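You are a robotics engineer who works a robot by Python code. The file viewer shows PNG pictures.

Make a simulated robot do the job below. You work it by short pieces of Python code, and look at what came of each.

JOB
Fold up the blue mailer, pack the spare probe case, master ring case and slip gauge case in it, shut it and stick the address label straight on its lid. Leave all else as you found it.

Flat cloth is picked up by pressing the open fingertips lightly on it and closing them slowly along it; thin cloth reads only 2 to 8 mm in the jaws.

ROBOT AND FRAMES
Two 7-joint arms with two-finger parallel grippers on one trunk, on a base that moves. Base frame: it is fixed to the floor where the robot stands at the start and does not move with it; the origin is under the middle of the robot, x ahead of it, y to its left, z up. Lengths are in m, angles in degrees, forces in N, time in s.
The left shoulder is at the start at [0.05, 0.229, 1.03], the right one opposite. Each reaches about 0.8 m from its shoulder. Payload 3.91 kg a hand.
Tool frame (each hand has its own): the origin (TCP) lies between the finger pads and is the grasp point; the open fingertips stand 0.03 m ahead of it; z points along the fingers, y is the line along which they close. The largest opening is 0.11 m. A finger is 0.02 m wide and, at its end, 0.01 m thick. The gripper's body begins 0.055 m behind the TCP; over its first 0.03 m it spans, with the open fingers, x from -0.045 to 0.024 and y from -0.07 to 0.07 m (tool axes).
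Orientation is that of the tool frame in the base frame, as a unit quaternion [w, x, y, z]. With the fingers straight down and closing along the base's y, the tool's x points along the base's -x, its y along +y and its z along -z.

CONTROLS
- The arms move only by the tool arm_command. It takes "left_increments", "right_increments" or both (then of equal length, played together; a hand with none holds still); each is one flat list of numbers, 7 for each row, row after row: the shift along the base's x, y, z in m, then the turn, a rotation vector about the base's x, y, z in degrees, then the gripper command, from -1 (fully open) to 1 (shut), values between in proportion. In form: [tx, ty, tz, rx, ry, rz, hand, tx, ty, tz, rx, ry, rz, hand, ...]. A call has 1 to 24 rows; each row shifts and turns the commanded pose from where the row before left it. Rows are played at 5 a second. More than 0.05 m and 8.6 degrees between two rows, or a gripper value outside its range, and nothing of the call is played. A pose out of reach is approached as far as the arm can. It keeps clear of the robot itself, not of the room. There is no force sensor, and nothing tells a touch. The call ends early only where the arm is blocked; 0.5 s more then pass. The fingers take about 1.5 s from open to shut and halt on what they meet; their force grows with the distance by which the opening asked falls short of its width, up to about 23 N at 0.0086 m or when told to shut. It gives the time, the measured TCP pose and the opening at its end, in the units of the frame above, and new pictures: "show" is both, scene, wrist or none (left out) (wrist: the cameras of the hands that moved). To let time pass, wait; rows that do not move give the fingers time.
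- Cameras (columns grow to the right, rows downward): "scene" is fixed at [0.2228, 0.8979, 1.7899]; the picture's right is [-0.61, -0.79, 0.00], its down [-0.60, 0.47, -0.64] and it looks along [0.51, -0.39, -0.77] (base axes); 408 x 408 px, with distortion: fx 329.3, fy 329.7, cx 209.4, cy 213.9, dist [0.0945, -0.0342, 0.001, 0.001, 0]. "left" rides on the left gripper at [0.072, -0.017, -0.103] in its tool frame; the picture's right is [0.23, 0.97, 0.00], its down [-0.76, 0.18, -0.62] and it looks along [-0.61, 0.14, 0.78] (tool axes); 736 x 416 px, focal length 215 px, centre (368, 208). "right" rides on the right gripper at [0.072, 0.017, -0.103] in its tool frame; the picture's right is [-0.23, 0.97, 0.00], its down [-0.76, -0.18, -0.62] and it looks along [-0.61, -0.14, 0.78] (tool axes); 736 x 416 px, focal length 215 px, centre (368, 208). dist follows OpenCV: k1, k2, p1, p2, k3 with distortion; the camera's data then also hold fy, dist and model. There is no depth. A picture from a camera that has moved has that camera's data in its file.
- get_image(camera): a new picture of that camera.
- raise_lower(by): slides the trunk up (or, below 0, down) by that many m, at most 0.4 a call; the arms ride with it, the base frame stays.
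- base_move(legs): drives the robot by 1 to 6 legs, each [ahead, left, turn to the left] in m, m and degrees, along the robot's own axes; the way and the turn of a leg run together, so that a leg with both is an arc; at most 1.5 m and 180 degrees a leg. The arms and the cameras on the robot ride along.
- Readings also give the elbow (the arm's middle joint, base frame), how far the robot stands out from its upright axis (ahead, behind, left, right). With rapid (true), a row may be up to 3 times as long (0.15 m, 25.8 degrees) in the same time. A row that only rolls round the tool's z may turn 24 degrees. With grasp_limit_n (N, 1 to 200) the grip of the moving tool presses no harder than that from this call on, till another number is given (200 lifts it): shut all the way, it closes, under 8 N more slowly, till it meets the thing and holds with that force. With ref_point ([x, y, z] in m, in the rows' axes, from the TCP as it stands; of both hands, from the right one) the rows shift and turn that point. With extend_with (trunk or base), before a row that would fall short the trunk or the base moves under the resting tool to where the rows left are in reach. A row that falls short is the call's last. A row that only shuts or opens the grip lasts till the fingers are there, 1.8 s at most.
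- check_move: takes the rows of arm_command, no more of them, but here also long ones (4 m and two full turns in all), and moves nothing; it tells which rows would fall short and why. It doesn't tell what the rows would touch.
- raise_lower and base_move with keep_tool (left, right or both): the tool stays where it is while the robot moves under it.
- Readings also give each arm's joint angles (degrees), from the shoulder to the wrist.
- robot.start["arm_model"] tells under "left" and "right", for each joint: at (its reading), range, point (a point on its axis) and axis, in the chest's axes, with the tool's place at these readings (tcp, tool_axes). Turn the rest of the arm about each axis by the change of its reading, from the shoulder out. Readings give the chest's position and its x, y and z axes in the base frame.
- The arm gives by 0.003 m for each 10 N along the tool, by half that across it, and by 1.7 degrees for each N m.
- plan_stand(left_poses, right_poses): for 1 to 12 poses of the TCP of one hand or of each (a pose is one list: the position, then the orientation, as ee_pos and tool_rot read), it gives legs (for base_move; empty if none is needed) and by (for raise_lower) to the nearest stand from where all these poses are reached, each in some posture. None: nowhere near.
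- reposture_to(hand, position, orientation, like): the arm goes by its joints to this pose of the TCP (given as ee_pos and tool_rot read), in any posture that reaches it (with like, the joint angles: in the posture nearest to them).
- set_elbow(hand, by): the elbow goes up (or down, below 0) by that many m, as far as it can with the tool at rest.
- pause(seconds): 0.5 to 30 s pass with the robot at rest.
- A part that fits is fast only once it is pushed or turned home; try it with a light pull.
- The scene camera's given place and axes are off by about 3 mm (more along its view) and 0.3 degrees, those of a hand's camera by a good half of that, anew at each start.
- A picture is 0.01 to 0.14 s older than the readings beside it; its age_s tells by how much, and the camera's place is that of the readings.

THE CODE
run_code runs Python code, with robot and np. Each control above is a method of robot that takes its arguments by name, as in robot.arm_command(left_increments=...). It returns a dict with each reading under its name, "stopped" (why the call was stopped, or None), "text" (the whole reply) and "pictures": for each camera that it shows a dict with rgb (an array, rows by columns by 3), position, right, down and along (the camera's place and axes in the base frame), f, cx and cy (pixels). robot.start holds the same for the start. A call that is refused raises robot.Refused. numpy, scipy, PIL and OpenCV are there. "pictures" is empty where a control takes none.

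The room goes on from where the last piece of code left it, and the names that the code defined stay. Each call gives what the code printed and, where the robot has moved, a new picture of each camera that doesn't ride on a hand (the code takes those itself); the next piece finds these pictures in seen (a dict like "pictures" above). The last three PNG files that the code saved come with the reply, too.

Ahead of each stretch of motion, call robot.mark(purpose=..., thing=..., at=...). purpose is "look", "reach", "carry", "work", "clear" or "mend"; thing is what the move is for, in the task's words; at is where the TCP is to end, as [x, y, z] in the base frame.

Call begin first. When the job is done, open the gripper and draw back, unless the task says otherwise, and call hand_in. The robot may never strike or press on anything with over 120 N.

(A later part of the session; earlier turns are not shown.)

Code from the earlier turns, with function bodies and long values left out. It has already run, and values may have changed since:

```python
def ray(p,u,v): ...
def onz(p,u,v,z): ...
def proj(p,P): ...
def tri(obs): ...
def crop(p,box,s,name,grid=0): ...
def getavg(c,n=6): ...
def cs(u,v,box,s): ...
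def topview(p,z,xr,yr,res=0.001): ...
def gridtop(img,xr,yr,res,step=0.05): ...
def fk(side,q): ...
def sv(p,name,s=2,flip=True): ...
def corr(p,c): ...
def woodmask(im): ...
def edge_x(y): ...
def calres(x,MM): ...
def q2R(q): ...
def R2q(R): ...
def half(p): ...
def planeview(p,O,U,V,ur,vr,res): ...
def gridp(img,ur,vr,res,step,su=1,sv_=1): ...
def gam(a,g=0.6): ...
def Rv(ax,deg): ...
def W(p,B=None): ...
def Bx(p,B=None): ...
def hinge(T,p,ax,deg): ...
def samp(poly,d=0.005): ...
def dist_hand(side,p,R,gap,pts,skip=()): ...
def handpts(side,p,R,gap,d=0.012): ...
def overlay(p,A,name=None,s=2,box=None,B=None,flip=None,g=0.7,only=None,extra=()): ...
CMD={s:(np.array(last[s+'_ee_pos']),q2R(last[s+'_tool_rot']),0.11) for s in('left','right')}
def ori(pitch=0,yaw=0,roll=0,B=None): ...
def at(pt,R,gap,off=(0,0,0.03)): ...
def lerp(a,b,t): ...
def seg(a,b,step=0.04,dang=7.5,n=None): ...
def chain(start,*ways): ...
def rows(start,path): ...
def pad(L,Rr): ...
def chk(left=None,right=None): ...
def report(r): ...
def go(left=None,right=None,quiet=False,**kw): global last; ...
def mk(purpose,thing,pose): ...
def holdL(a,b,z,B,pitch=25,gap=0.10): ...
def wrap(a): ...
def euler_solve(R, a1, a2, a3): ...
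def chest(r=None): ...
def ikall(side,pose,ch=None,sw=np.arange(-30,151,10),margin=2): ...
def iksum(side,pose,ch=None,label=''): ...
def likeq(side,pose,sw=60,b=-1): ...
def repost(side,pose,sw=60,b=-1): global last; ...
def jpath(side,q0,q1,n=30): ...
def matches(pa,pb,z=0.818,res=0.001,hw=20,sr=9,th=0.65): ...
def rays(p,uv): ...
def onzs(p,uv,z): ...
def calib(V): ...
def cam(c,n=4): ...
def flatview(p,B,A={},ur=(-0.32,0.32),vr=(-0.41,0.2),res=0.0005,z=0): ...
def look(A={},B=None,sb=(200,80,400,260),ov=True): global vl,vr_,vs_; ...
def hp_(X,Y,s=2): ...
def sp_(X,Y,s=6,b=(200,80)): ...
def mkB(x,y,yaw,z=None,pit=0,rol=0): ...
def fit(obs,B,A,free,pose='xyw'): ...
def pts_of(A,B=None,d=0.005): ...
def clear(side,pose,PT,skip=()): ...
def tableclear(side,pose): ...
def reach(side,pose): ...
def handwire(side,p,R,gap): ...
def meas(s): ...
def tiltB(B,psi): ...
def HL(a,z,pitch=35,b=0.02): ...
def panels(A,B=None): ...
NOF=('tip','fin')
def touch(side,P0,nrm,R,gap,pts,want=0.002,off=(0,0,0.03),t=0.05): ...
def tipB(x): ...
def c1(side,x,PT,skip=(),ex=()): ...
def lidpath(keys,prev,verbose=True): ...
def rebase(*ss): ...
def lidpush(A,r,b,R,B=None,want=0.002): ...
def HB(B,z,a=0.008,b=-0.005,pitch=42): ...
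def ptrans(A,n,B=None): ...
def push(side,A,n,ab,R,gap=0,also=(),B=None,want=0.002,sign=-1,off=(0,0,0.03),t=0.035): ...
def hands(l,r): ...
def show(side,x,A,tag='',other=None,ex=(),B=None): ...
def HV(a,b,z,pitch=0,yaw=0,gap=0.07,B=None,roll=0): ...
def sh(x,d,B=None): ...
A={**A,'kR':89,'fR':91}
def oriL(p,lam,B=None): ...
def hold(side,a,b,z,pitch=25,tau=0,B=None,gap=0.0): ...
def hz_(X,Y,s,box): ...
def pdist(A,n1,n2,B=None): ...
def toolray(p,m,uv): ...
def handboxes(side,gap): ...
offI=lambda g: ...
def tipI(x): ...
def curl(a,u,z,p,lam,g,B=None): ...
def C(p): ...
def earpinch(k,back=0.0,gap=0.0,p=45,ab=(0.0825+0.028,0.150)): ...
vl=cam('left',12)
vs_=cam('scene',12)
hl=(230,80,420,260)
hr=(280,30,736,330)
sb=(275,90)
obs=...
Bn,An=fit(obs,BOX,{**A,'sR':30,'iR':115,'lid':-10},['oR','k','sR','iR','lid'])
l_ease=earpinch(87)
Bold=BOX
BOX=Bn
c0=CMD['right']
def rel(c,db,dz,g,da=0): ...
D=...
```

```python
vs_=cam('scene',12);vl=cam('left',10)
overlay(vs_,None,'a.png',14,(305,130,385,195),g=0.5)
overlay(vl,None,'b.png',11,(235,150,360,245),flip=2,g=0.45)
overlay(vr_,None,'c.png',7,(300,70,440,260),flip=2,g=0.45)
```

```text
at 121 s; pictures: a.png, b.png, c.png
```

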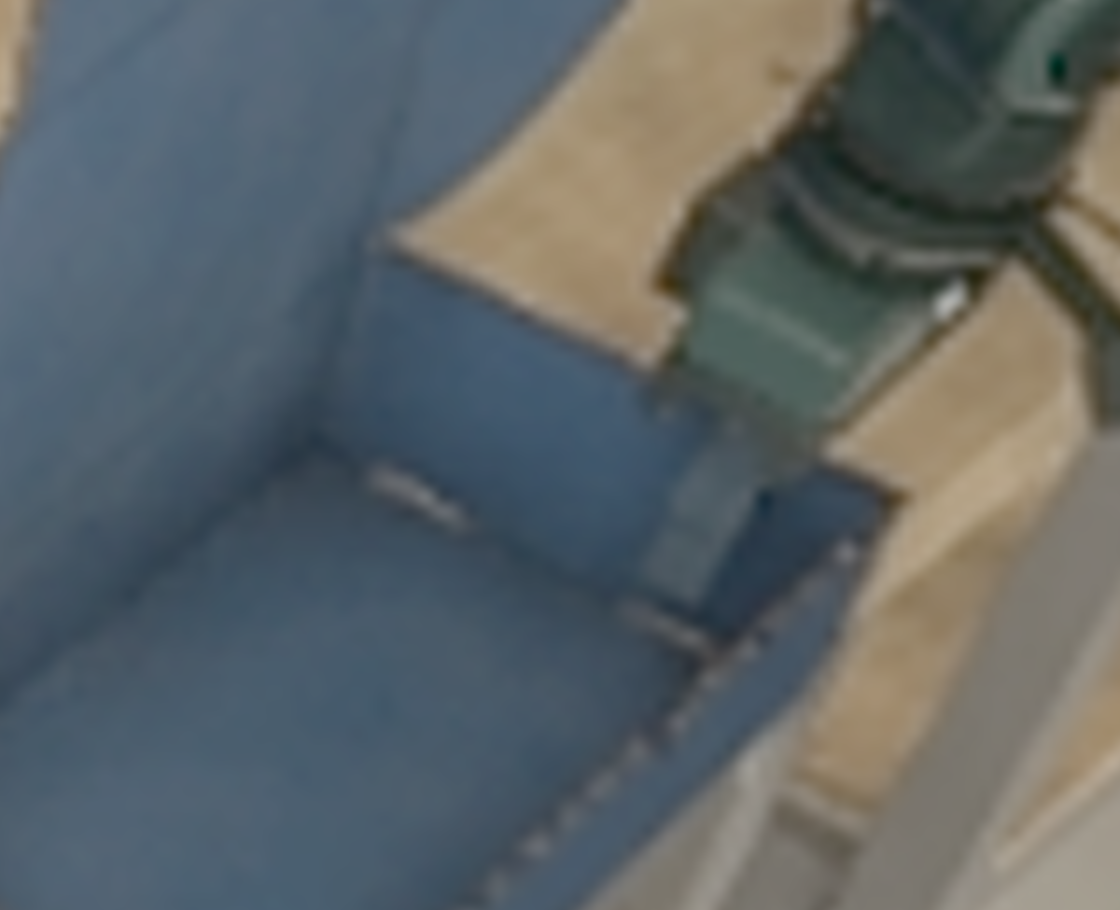

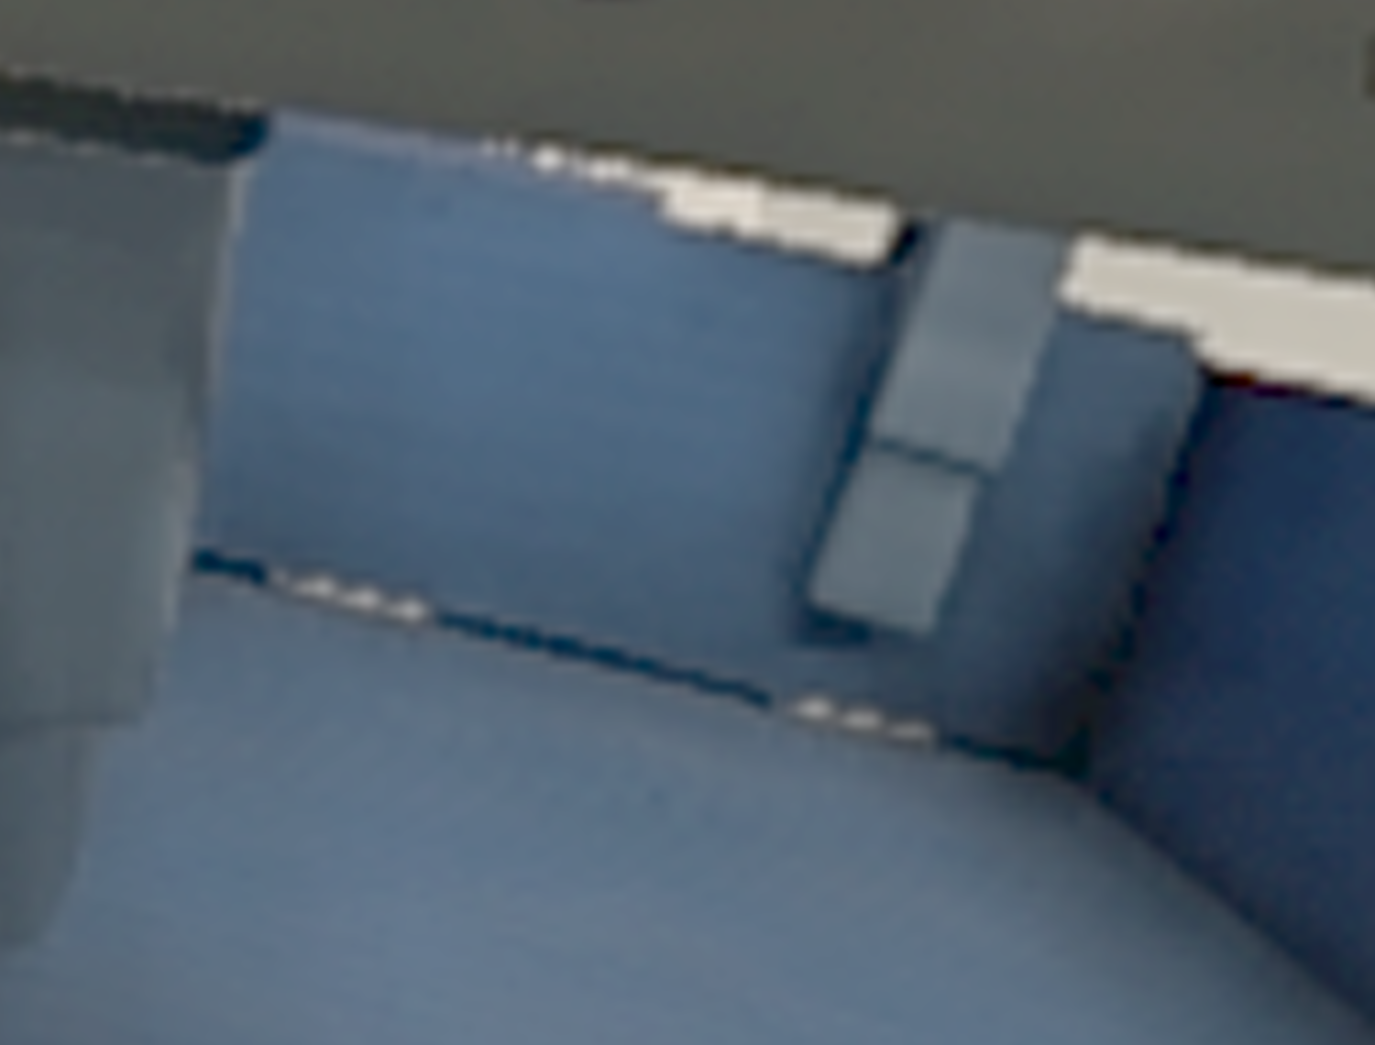

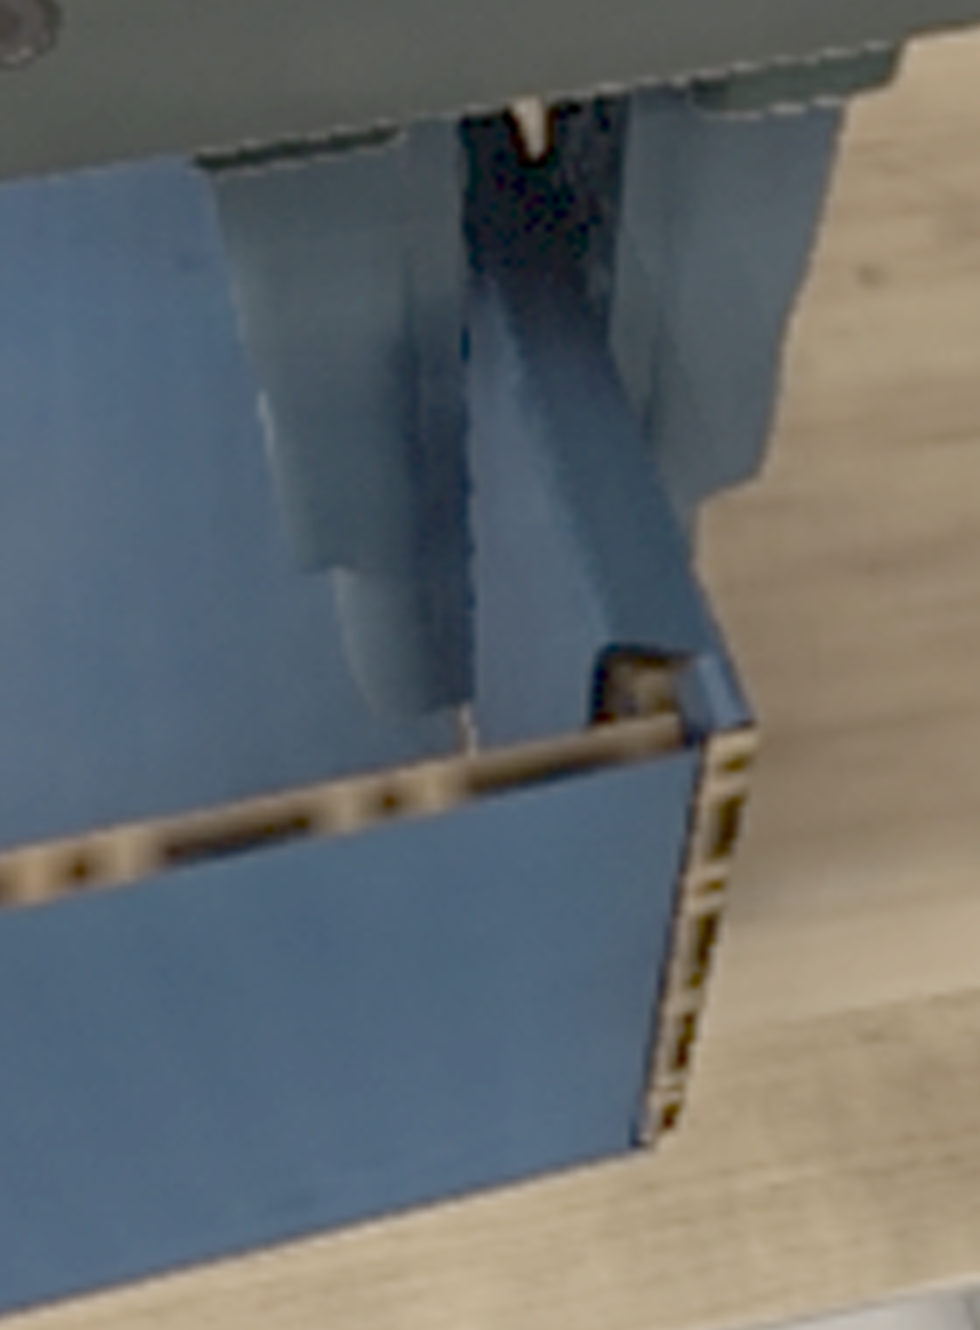

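```python
Bk=BOX;BOX=Bold;l90=earpinch(90);BOX=Bk
c0=CMD['right']
D=[c0,rel(c0,0,-0.003,0),rel(c0,0,-0.006,0),rel(c0,0,-0.009,0),rel(c0,0,-0.011,0)]
go(left=seg(CMD['left'],l90,n=2),right=D)
print(tipI(meas('right')))
vs_=cam('scene',12);vl=cam('left',10);vr_=cam('right')
overlay(vs_,None,'a.png',14,(305,130,385,195),g=0.5)
overlay(vl,None,'b.png',11,(235,150,360,245),flip=2,g=0.45)
overlay(vr_,None,'c.png',7,(300,70,440,260),flip=2,g=0.45)
```

```text
left [0.7478 0.0974 0.8726] err mm [-2.   2.6  0.1] deg [0.1 0.8 0.5] gap 0.0031 q [52.3, 37.9, -57.1, 69.8, 103.4, -71.2, -74.1] elb [0.4411, 0.303, 1.0358]
right [ 0.6665 -0.2071  0.8679] err mm [-0.7  3.2 10.7] deg [-0.1 -0.6  0.3] gap 0.0088 q [47.0, 33.0, -61.8, 109.3, 52.9, -100.1, 63.2] elb [0.5435, -0.4852, 1.0068]
t 122.1 chest [0.2381, -0.1388, 1.1833] stopped None
L(a -0.035 u 0.007 z 0.015) R(u -0.002 z 0.015)
at 122 s; pictures: scene, a.png, b.png, c.png
```

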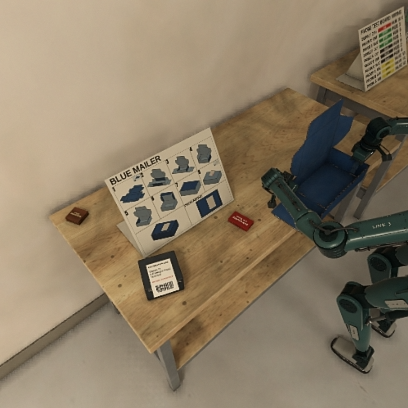

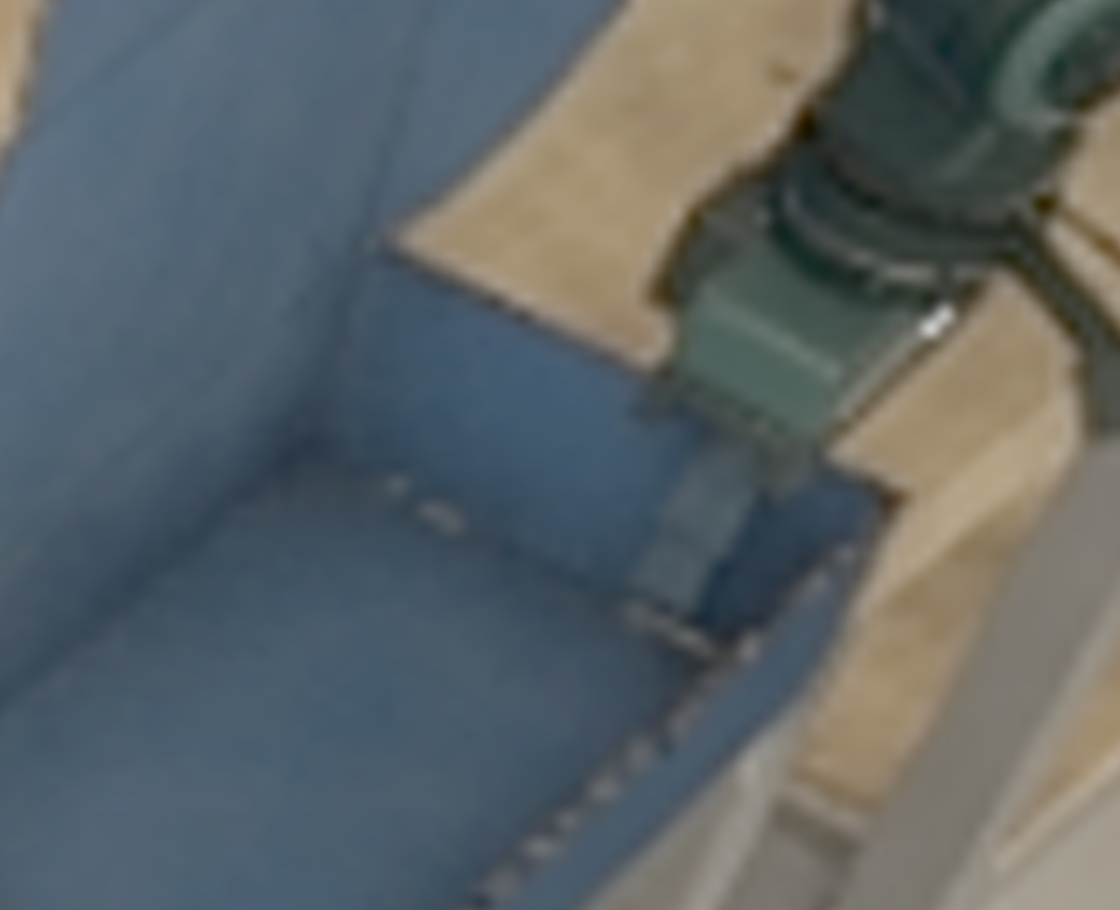

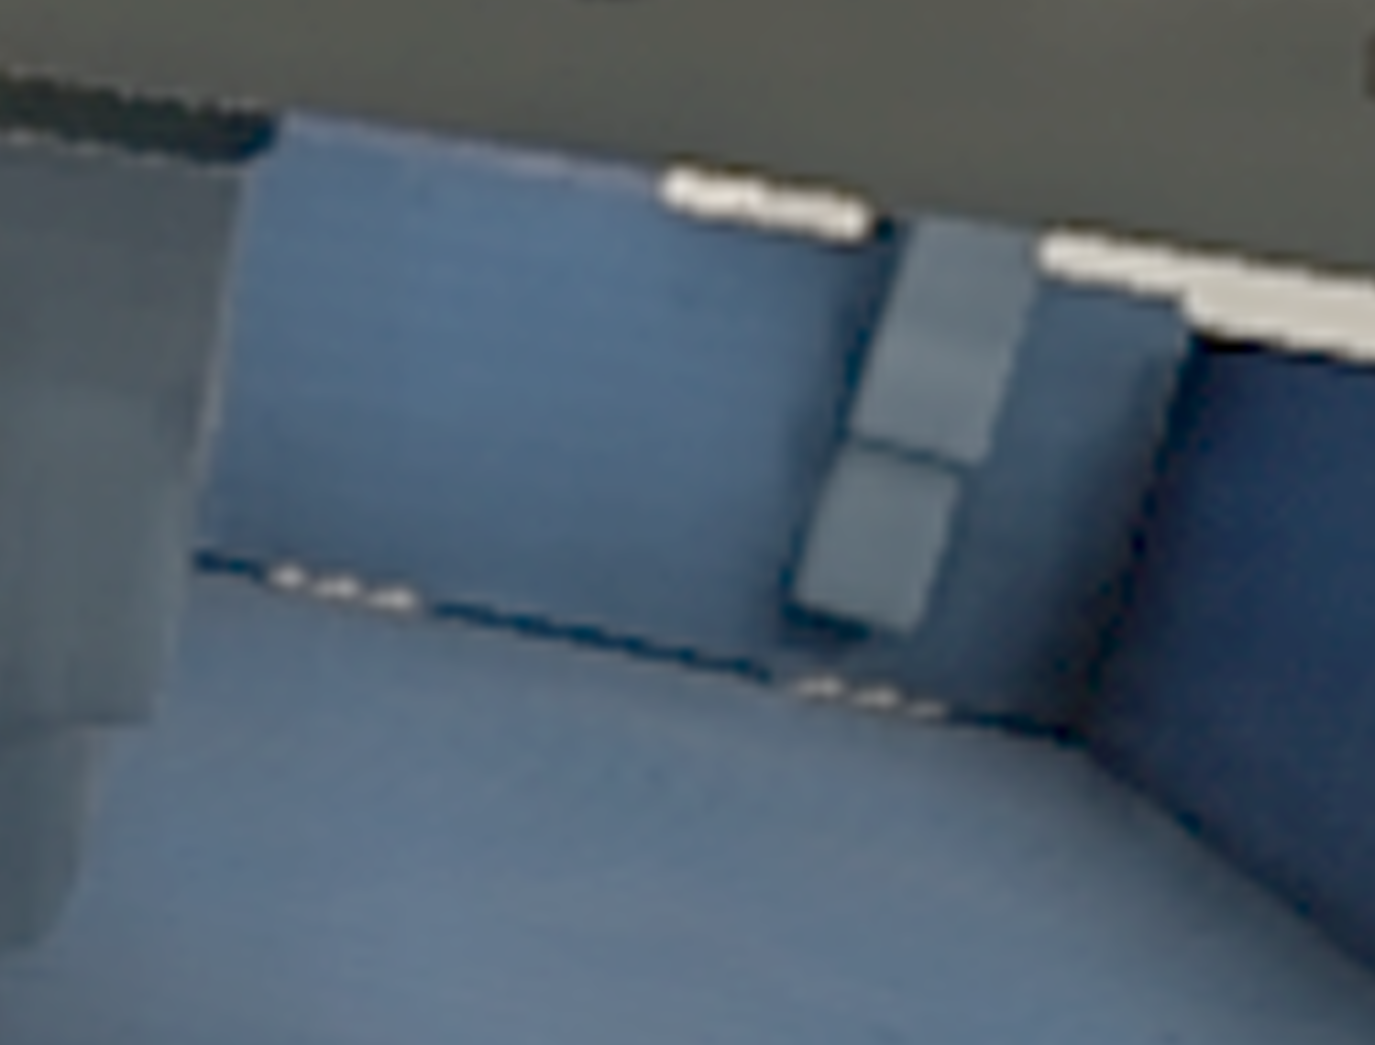

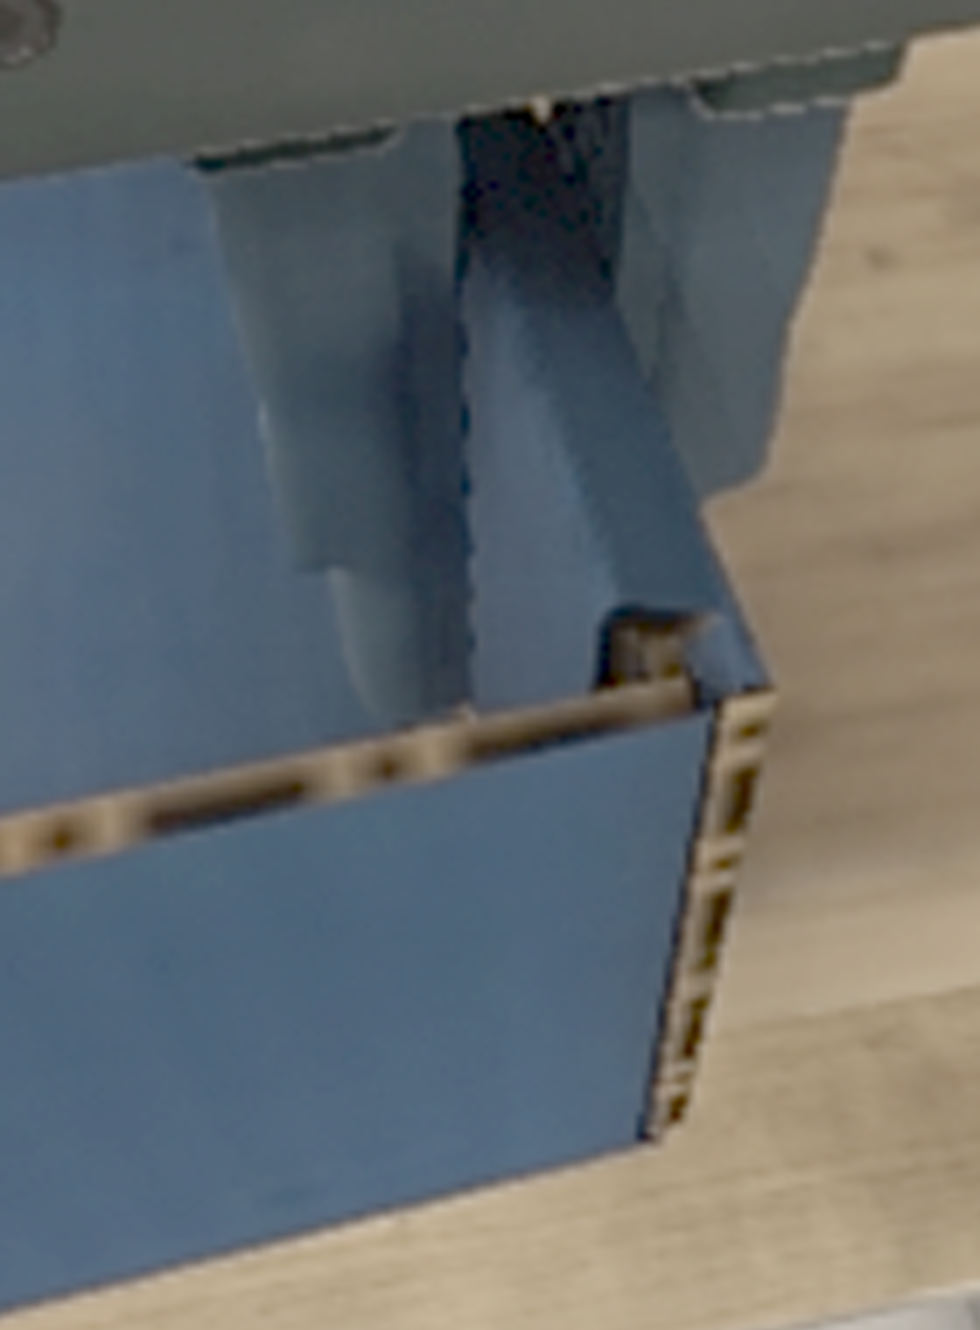

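```python
c0=CMD['right']
mk('clear','blue mailer: let go of the right side wall',rel(c0,0,0.012,0))
go(right=[rel(c0,0.002,0.008,0),rel(c0,0.003,0.012,0.026),rel(c0,0.003,0.016,0.026)])
print(tipI(meas('right')))
vs_=cam('scene',12);vl=cam('left',10);vr_=cam('right')
overlay(vs_,None,'a.png',14,(305,130,385,195),g=0.5)
overlay(vl,None,'b.png',11,(235,150,360,245),flip=2,g=0.45)
overlay(vr_,None,'c.png',7,(300,70,440,260),flip=2,g=0.45)
```

```text
left [0.7502 0.0968 0.8725] err mm [ 0.4  2.  -0. ] deg [ 0.2  0.6 -0.1] gap 0.0024 q [52.2, 38.0, -57.1, 70.2, 103.5, -71.2, -74.4] elb [0.4411, 0.303, 1.0358]
right [ 0.6664 -0.2065  0.8708] err mm [-0.4  0.8 -2.4] deg [-0.8 -0.1  0.3] gap 0.0258 q [47.4, 32.4, -61.9, 109.3, 53.2, -101.4, 63.6] elb [0.5469, -0.4799, 1.0041]
t 123.2 chest [0.2412, -0.1391, 1.1813] stopped None
L(a -0.035 u 0.015 z 0.017) R(u -0.011 z 0.018)
at 123 s; pictures: scene, a.png, b.png, c.png
```

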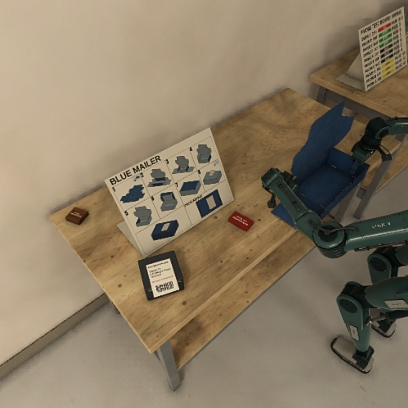

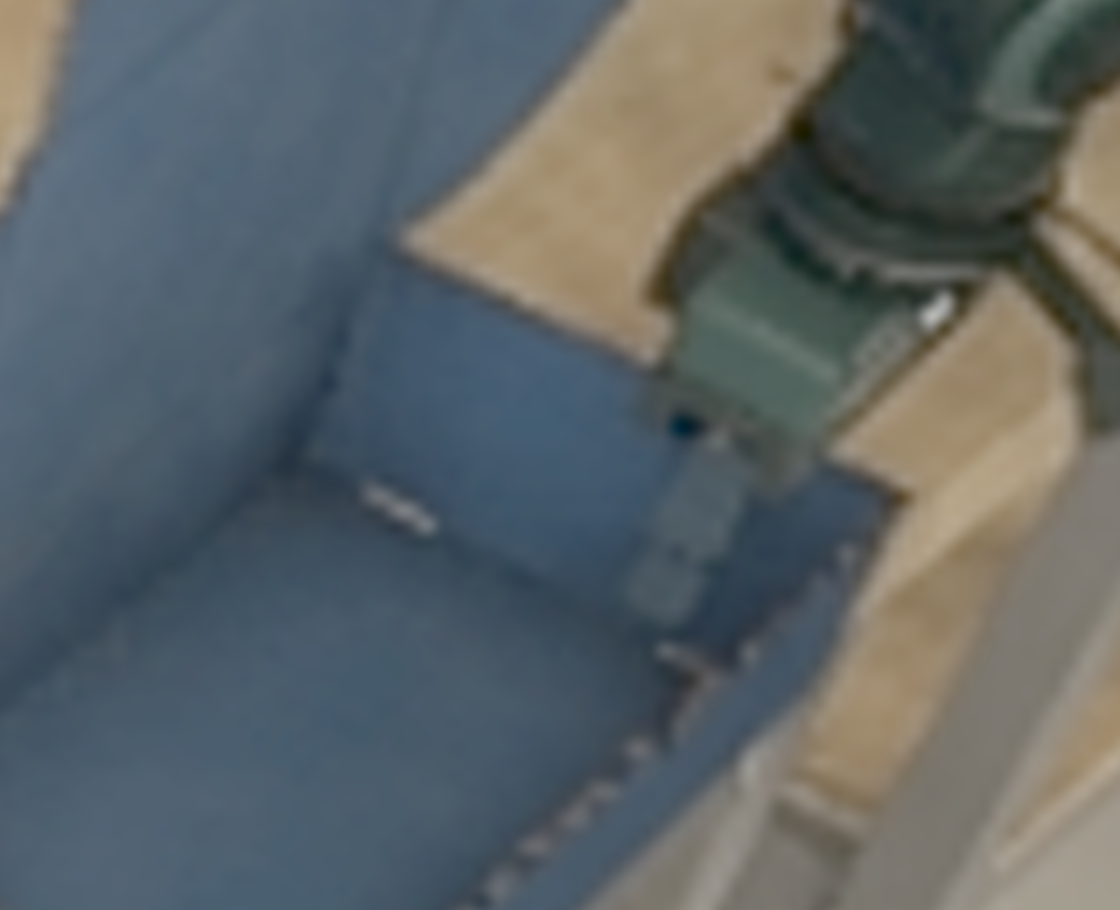

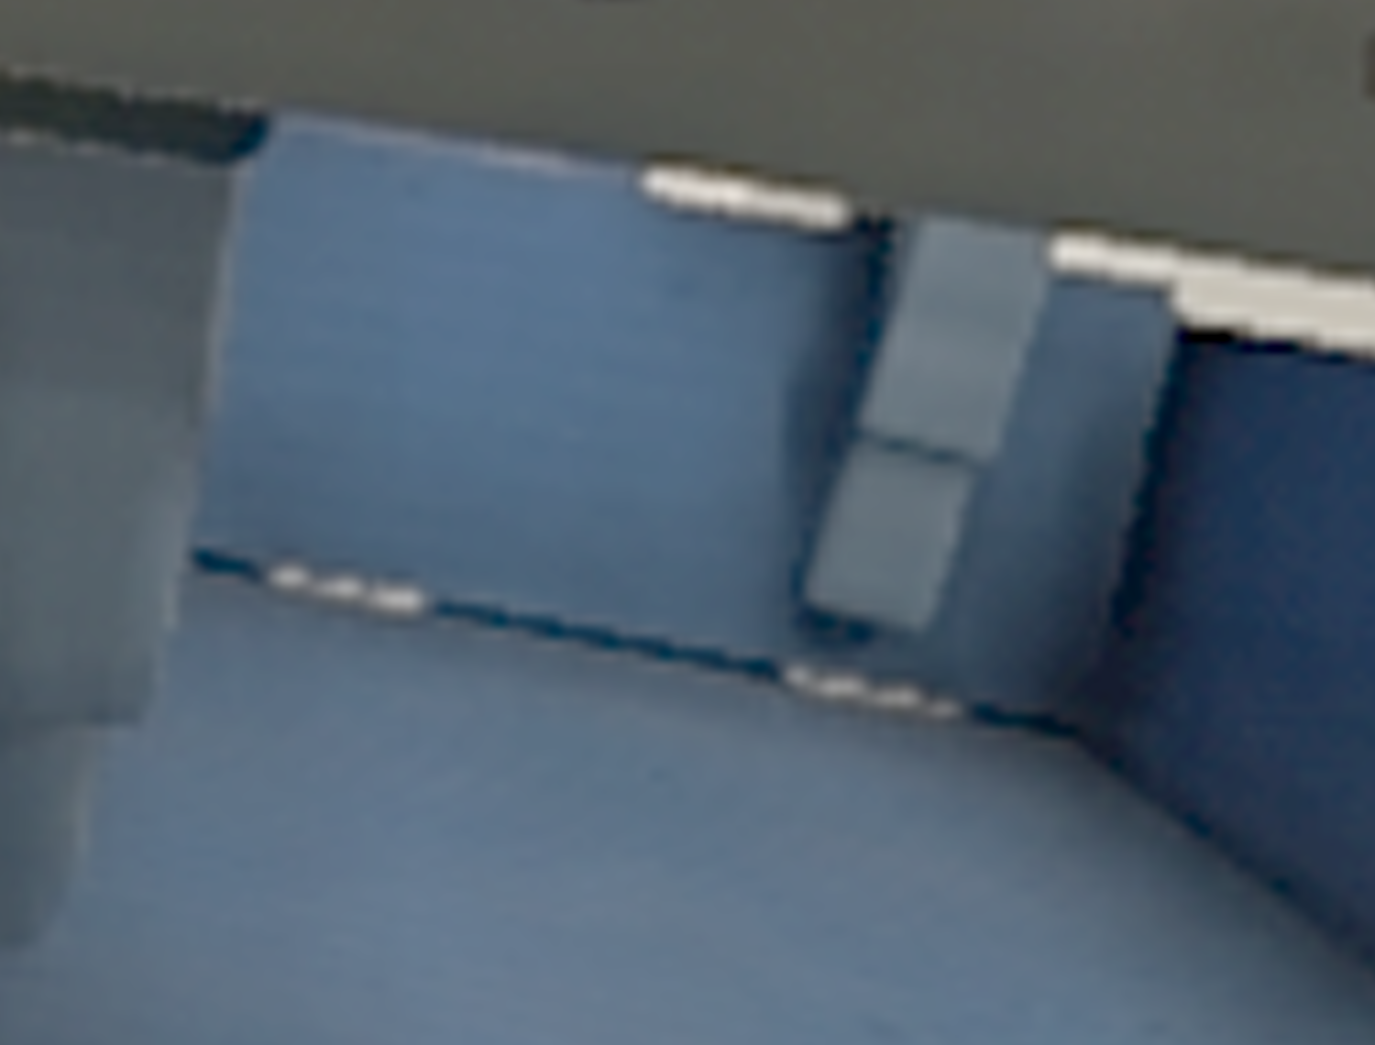

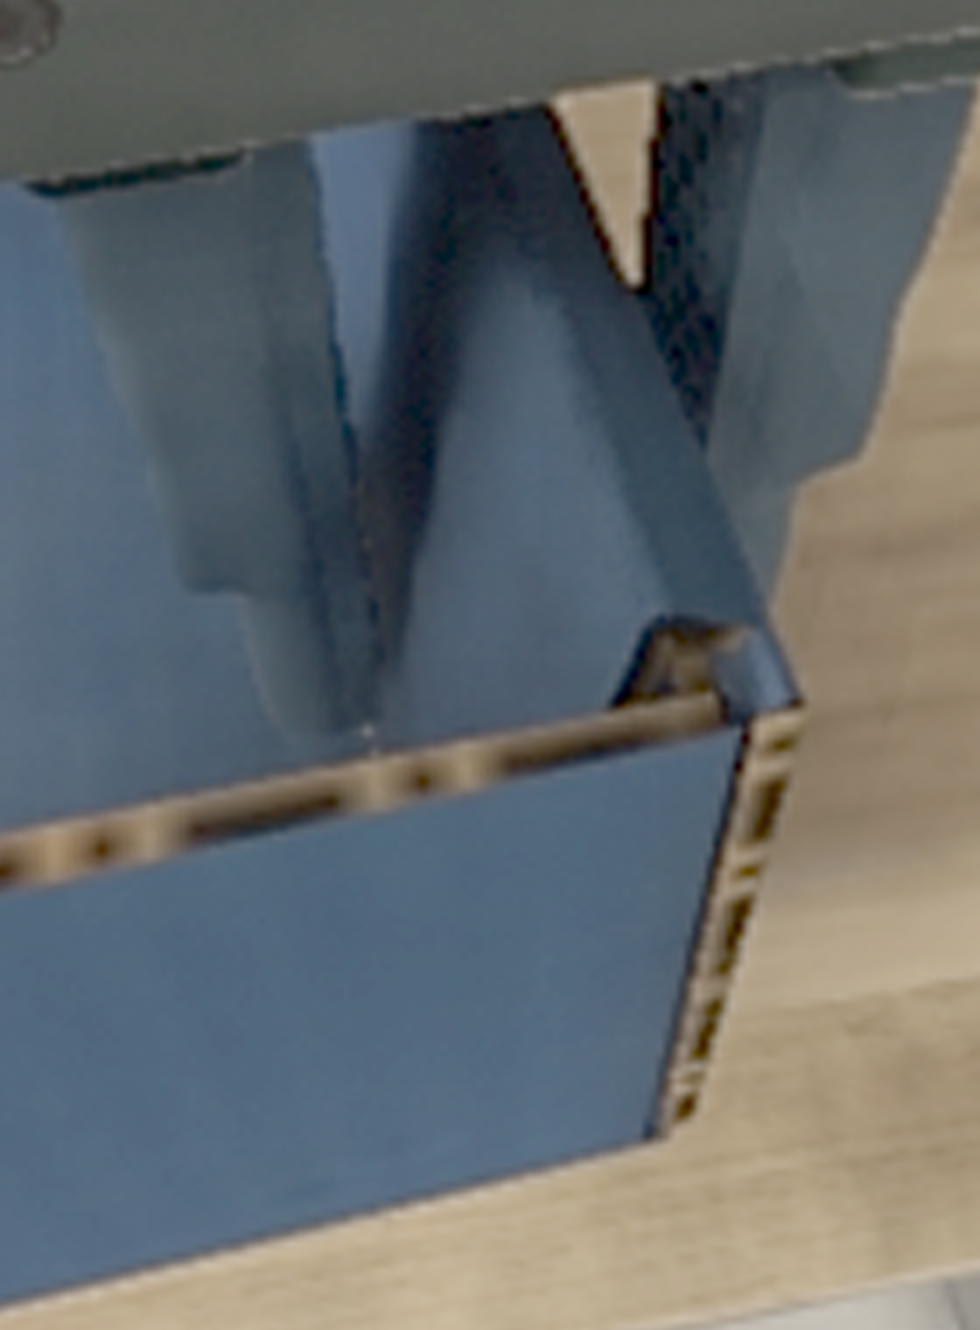

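```python
A.update(k=90,lid=-1,oR=90,sR=70,iR=110)
def strad(a,z,p,g,u=0.0015,side='right',B=None):
    s=-1 if side=='right' else 1
    return at(W([a,s*(0.126-u),z],B),oriL(p,0,B),g)
P1=strad(-0.008,0.024,16,0.022,u=0.001);P2=strad(0.022,0.0215,32,0.016);P3=strad(0.022,0.0138,32,0.0)
for x in chain(CMD['right'],P1,P2,P3): show('right',x,A,ex=('oR','iR','sR','fR','kR'));print('   ',clear('right',x,{n:v for n,v in pts_of(A,None,0.004).items() if n in('f','sR')},NOF))
chk(right=chain(CMD['right'],P1,P2,P3))
```

```text
[-0.021 -0.125  0.022] g0.024 | fing base:tip+ 20 | body iR:body 25 | rch 0.37 tbl 0.022 hand 0.231
    [(np.float64(24.8), 'sR', 'body'), (np.float64(35.0), 'f', 'body')]
 [-0.008 -0.125  0.024] g0.022 | fing base:tip+ 21 | body iR:body 23 | rch 0.37 tbl 0.023 hand 0.231
    [(np.float64(22.5), 'sR', 'body'), (np.float64(37.0), 'f', 'body')]
 [ 0.002 -0.125  0.023] g0.020 | fing base:tip+ 19 | body sR:body 17 | rch 0.36 tbl 0.021 hand 0.230
    [(np.float64(16.8), 'sR', 'body'), (np.float64(36.0), 'f', 'body')]
 [ 0.012 -0.125  0.022] g0.018 | fing base:tip+ 18 | body iR:body 11 | rch 0.36 tbl 0.020 hand 0.228
    [(np.float64(10.7), 'sR', 'body'), (np.float64(27.2), 'f', 'cam')]
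 [ 0.022 -0.125  0.021] g0.016 | fing base:tip+ 16 | body sR:body 4 | rch 0.36 tbl 0.018 hand 0.227
    [(np.float64(4.3), 'sR', 'body'), (np.float64(16.2), 'f', 'cam')]
 [ 0.022 -0.125  0.014] g0.000 | fing base:tip+ 9 | body iR:body -1 | rch 0.36 tbl 0.011 hand 0.225
    [(np.float64(-1.8), 'sR', 'body'), (np.float64(9.7), 'f', 'cam')]
every row is in reach
at 123 s; pictures: scene
```

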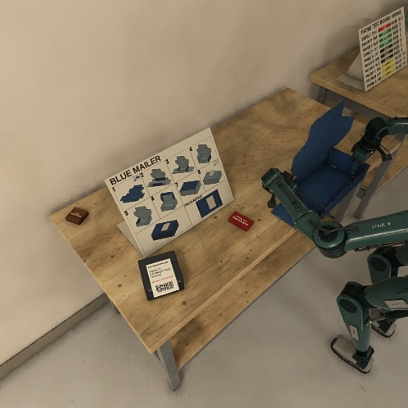

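```python
mk('mend','blue mailer: press the right side wall home into its slots',P3)
Rp=chain(CMD['right'],(P1,0.02),(P2,0.02))+[(P2[0],P2[1],0.0)]
go(right=Rp);print(tipI(meas('right')))
Rp=[strad(0.022,z,32,0.0) for z in(0.016,0.011,0.006,0.002)]
go(right=Rp);print(tipI(meas('right')))
def zoomlook():
    global vs_,vl,vr_
    vs_=cam('scene',12);vl=cam('left',10);vr_=cam('right')
    overlay(vs_,None,'a.png',14,(305,130,385,195),g=0.5)
    overlay(vl,None,'b.png',11,(235,150,360,245),flip=2,g=0.45)
    overlay(vr_,None,'c.png',2,None,flip=2,g=0.5)
zoomlook()
```

```text
left [0.7511 0.1031 0.8726] err mm [1.3 8.3 0.1] deg [0.2 0.1 1.3] gap 0.0024 q [52.0, 38.5, -56.7, 70.1, 103.4, -70.7, -74.4] elb [0.4398, 0.3015, 1.0356]
right [ 0.7068 -0.2047  0.8712] err mm [-2.8 -2.2  1. ] deg [0.2 0.1 1.1] gap 0.0114 q [43.6, 37.8, -66.9, 117.3, 25.2, -86.0, 68.0] elb [0.5244, -0.5093, 1.0025]
t 125.2 chest [0.2409, -0.1394, 1.1814] stopped None
L(a 0.019 u 0.006 z 0.022) R(u -0.006 z 0.022)
left [0.7507 0.103  0.8727] err mm [0.9 8.2 0.2] deg [ 0.3 -0.1  1.4] gap 0.0025 q [51.9, 38.5, -56.7, 70.0, 103.2, -70.3, -74.3] elb [0.4398, 0.3015, 1.0356]
right [ 0.7085 -0.2053  0.8659] err mm [-1.1 -2.8 15.2] deg [ 0.7 -0.7  1.5] gap 0.0113 q [42.7, 37.8, -67.0, 116.4, 23.8, -84.0, 67.9] elb [0.5253, -0.5129, 1.0026]
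t 126.3 chest [0.2389, -0.1379, 1.1827] stopped None
L(a 0.021 u 0.005 z 0.017) R(u -0.006 z 0.017)
at 127 s; pictures: scene, a.png, b.png, c.png
```

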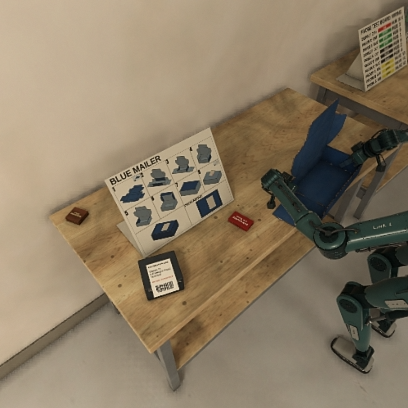

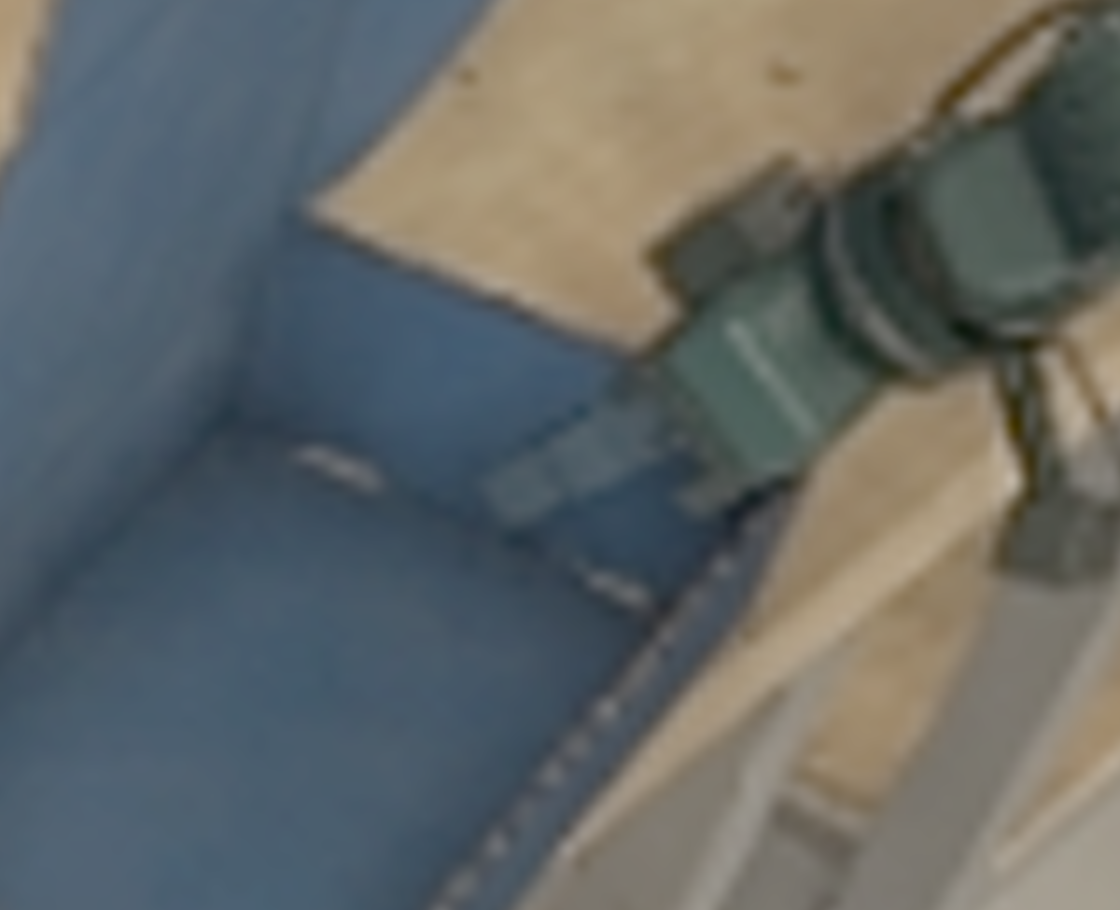

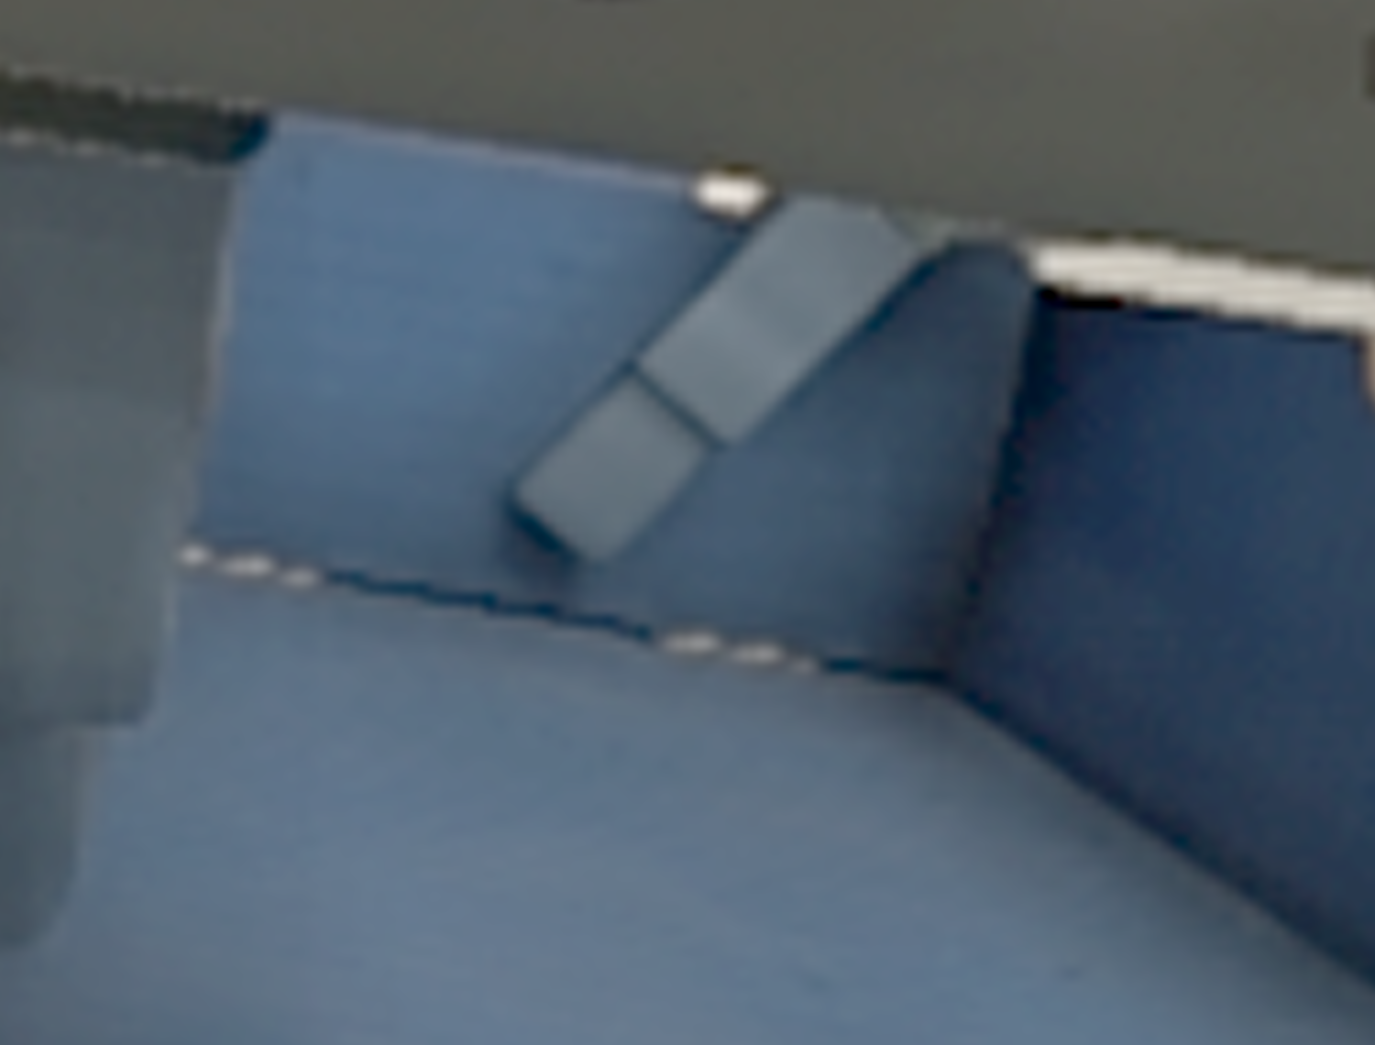

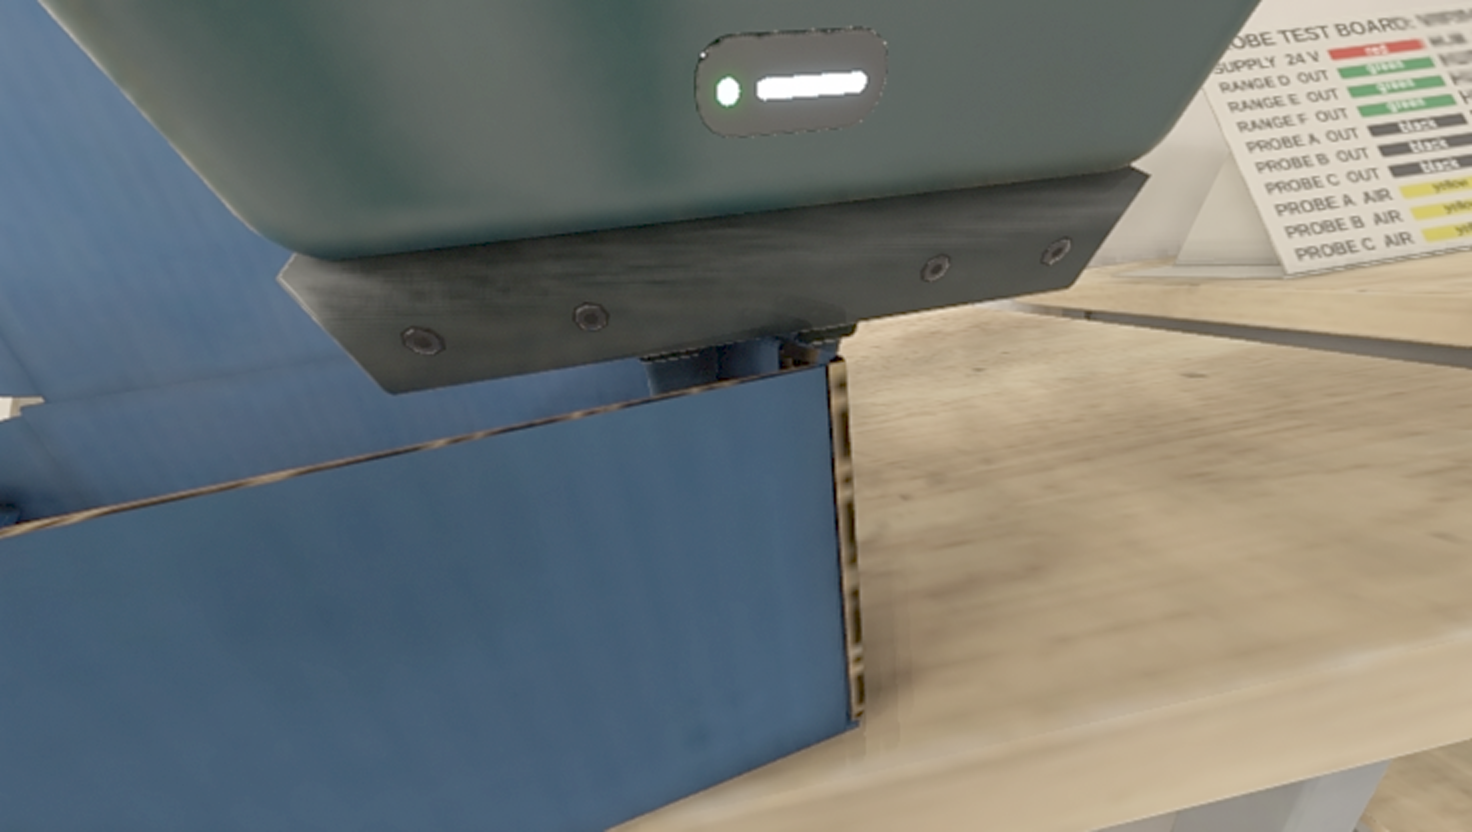

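```python
vl=cam('left',24)
overlay(vl,None,'b.png',6,(130,50,400,190),flip=2,g=0.5)
overlay(vs_,None,'a.png',6,(200,80,400,260))
overlay(vl,None,'c.png',2,None,flip=2,g=0.6)
```

```text
at 128 s; pictures: b.png, a.png, c.png
```

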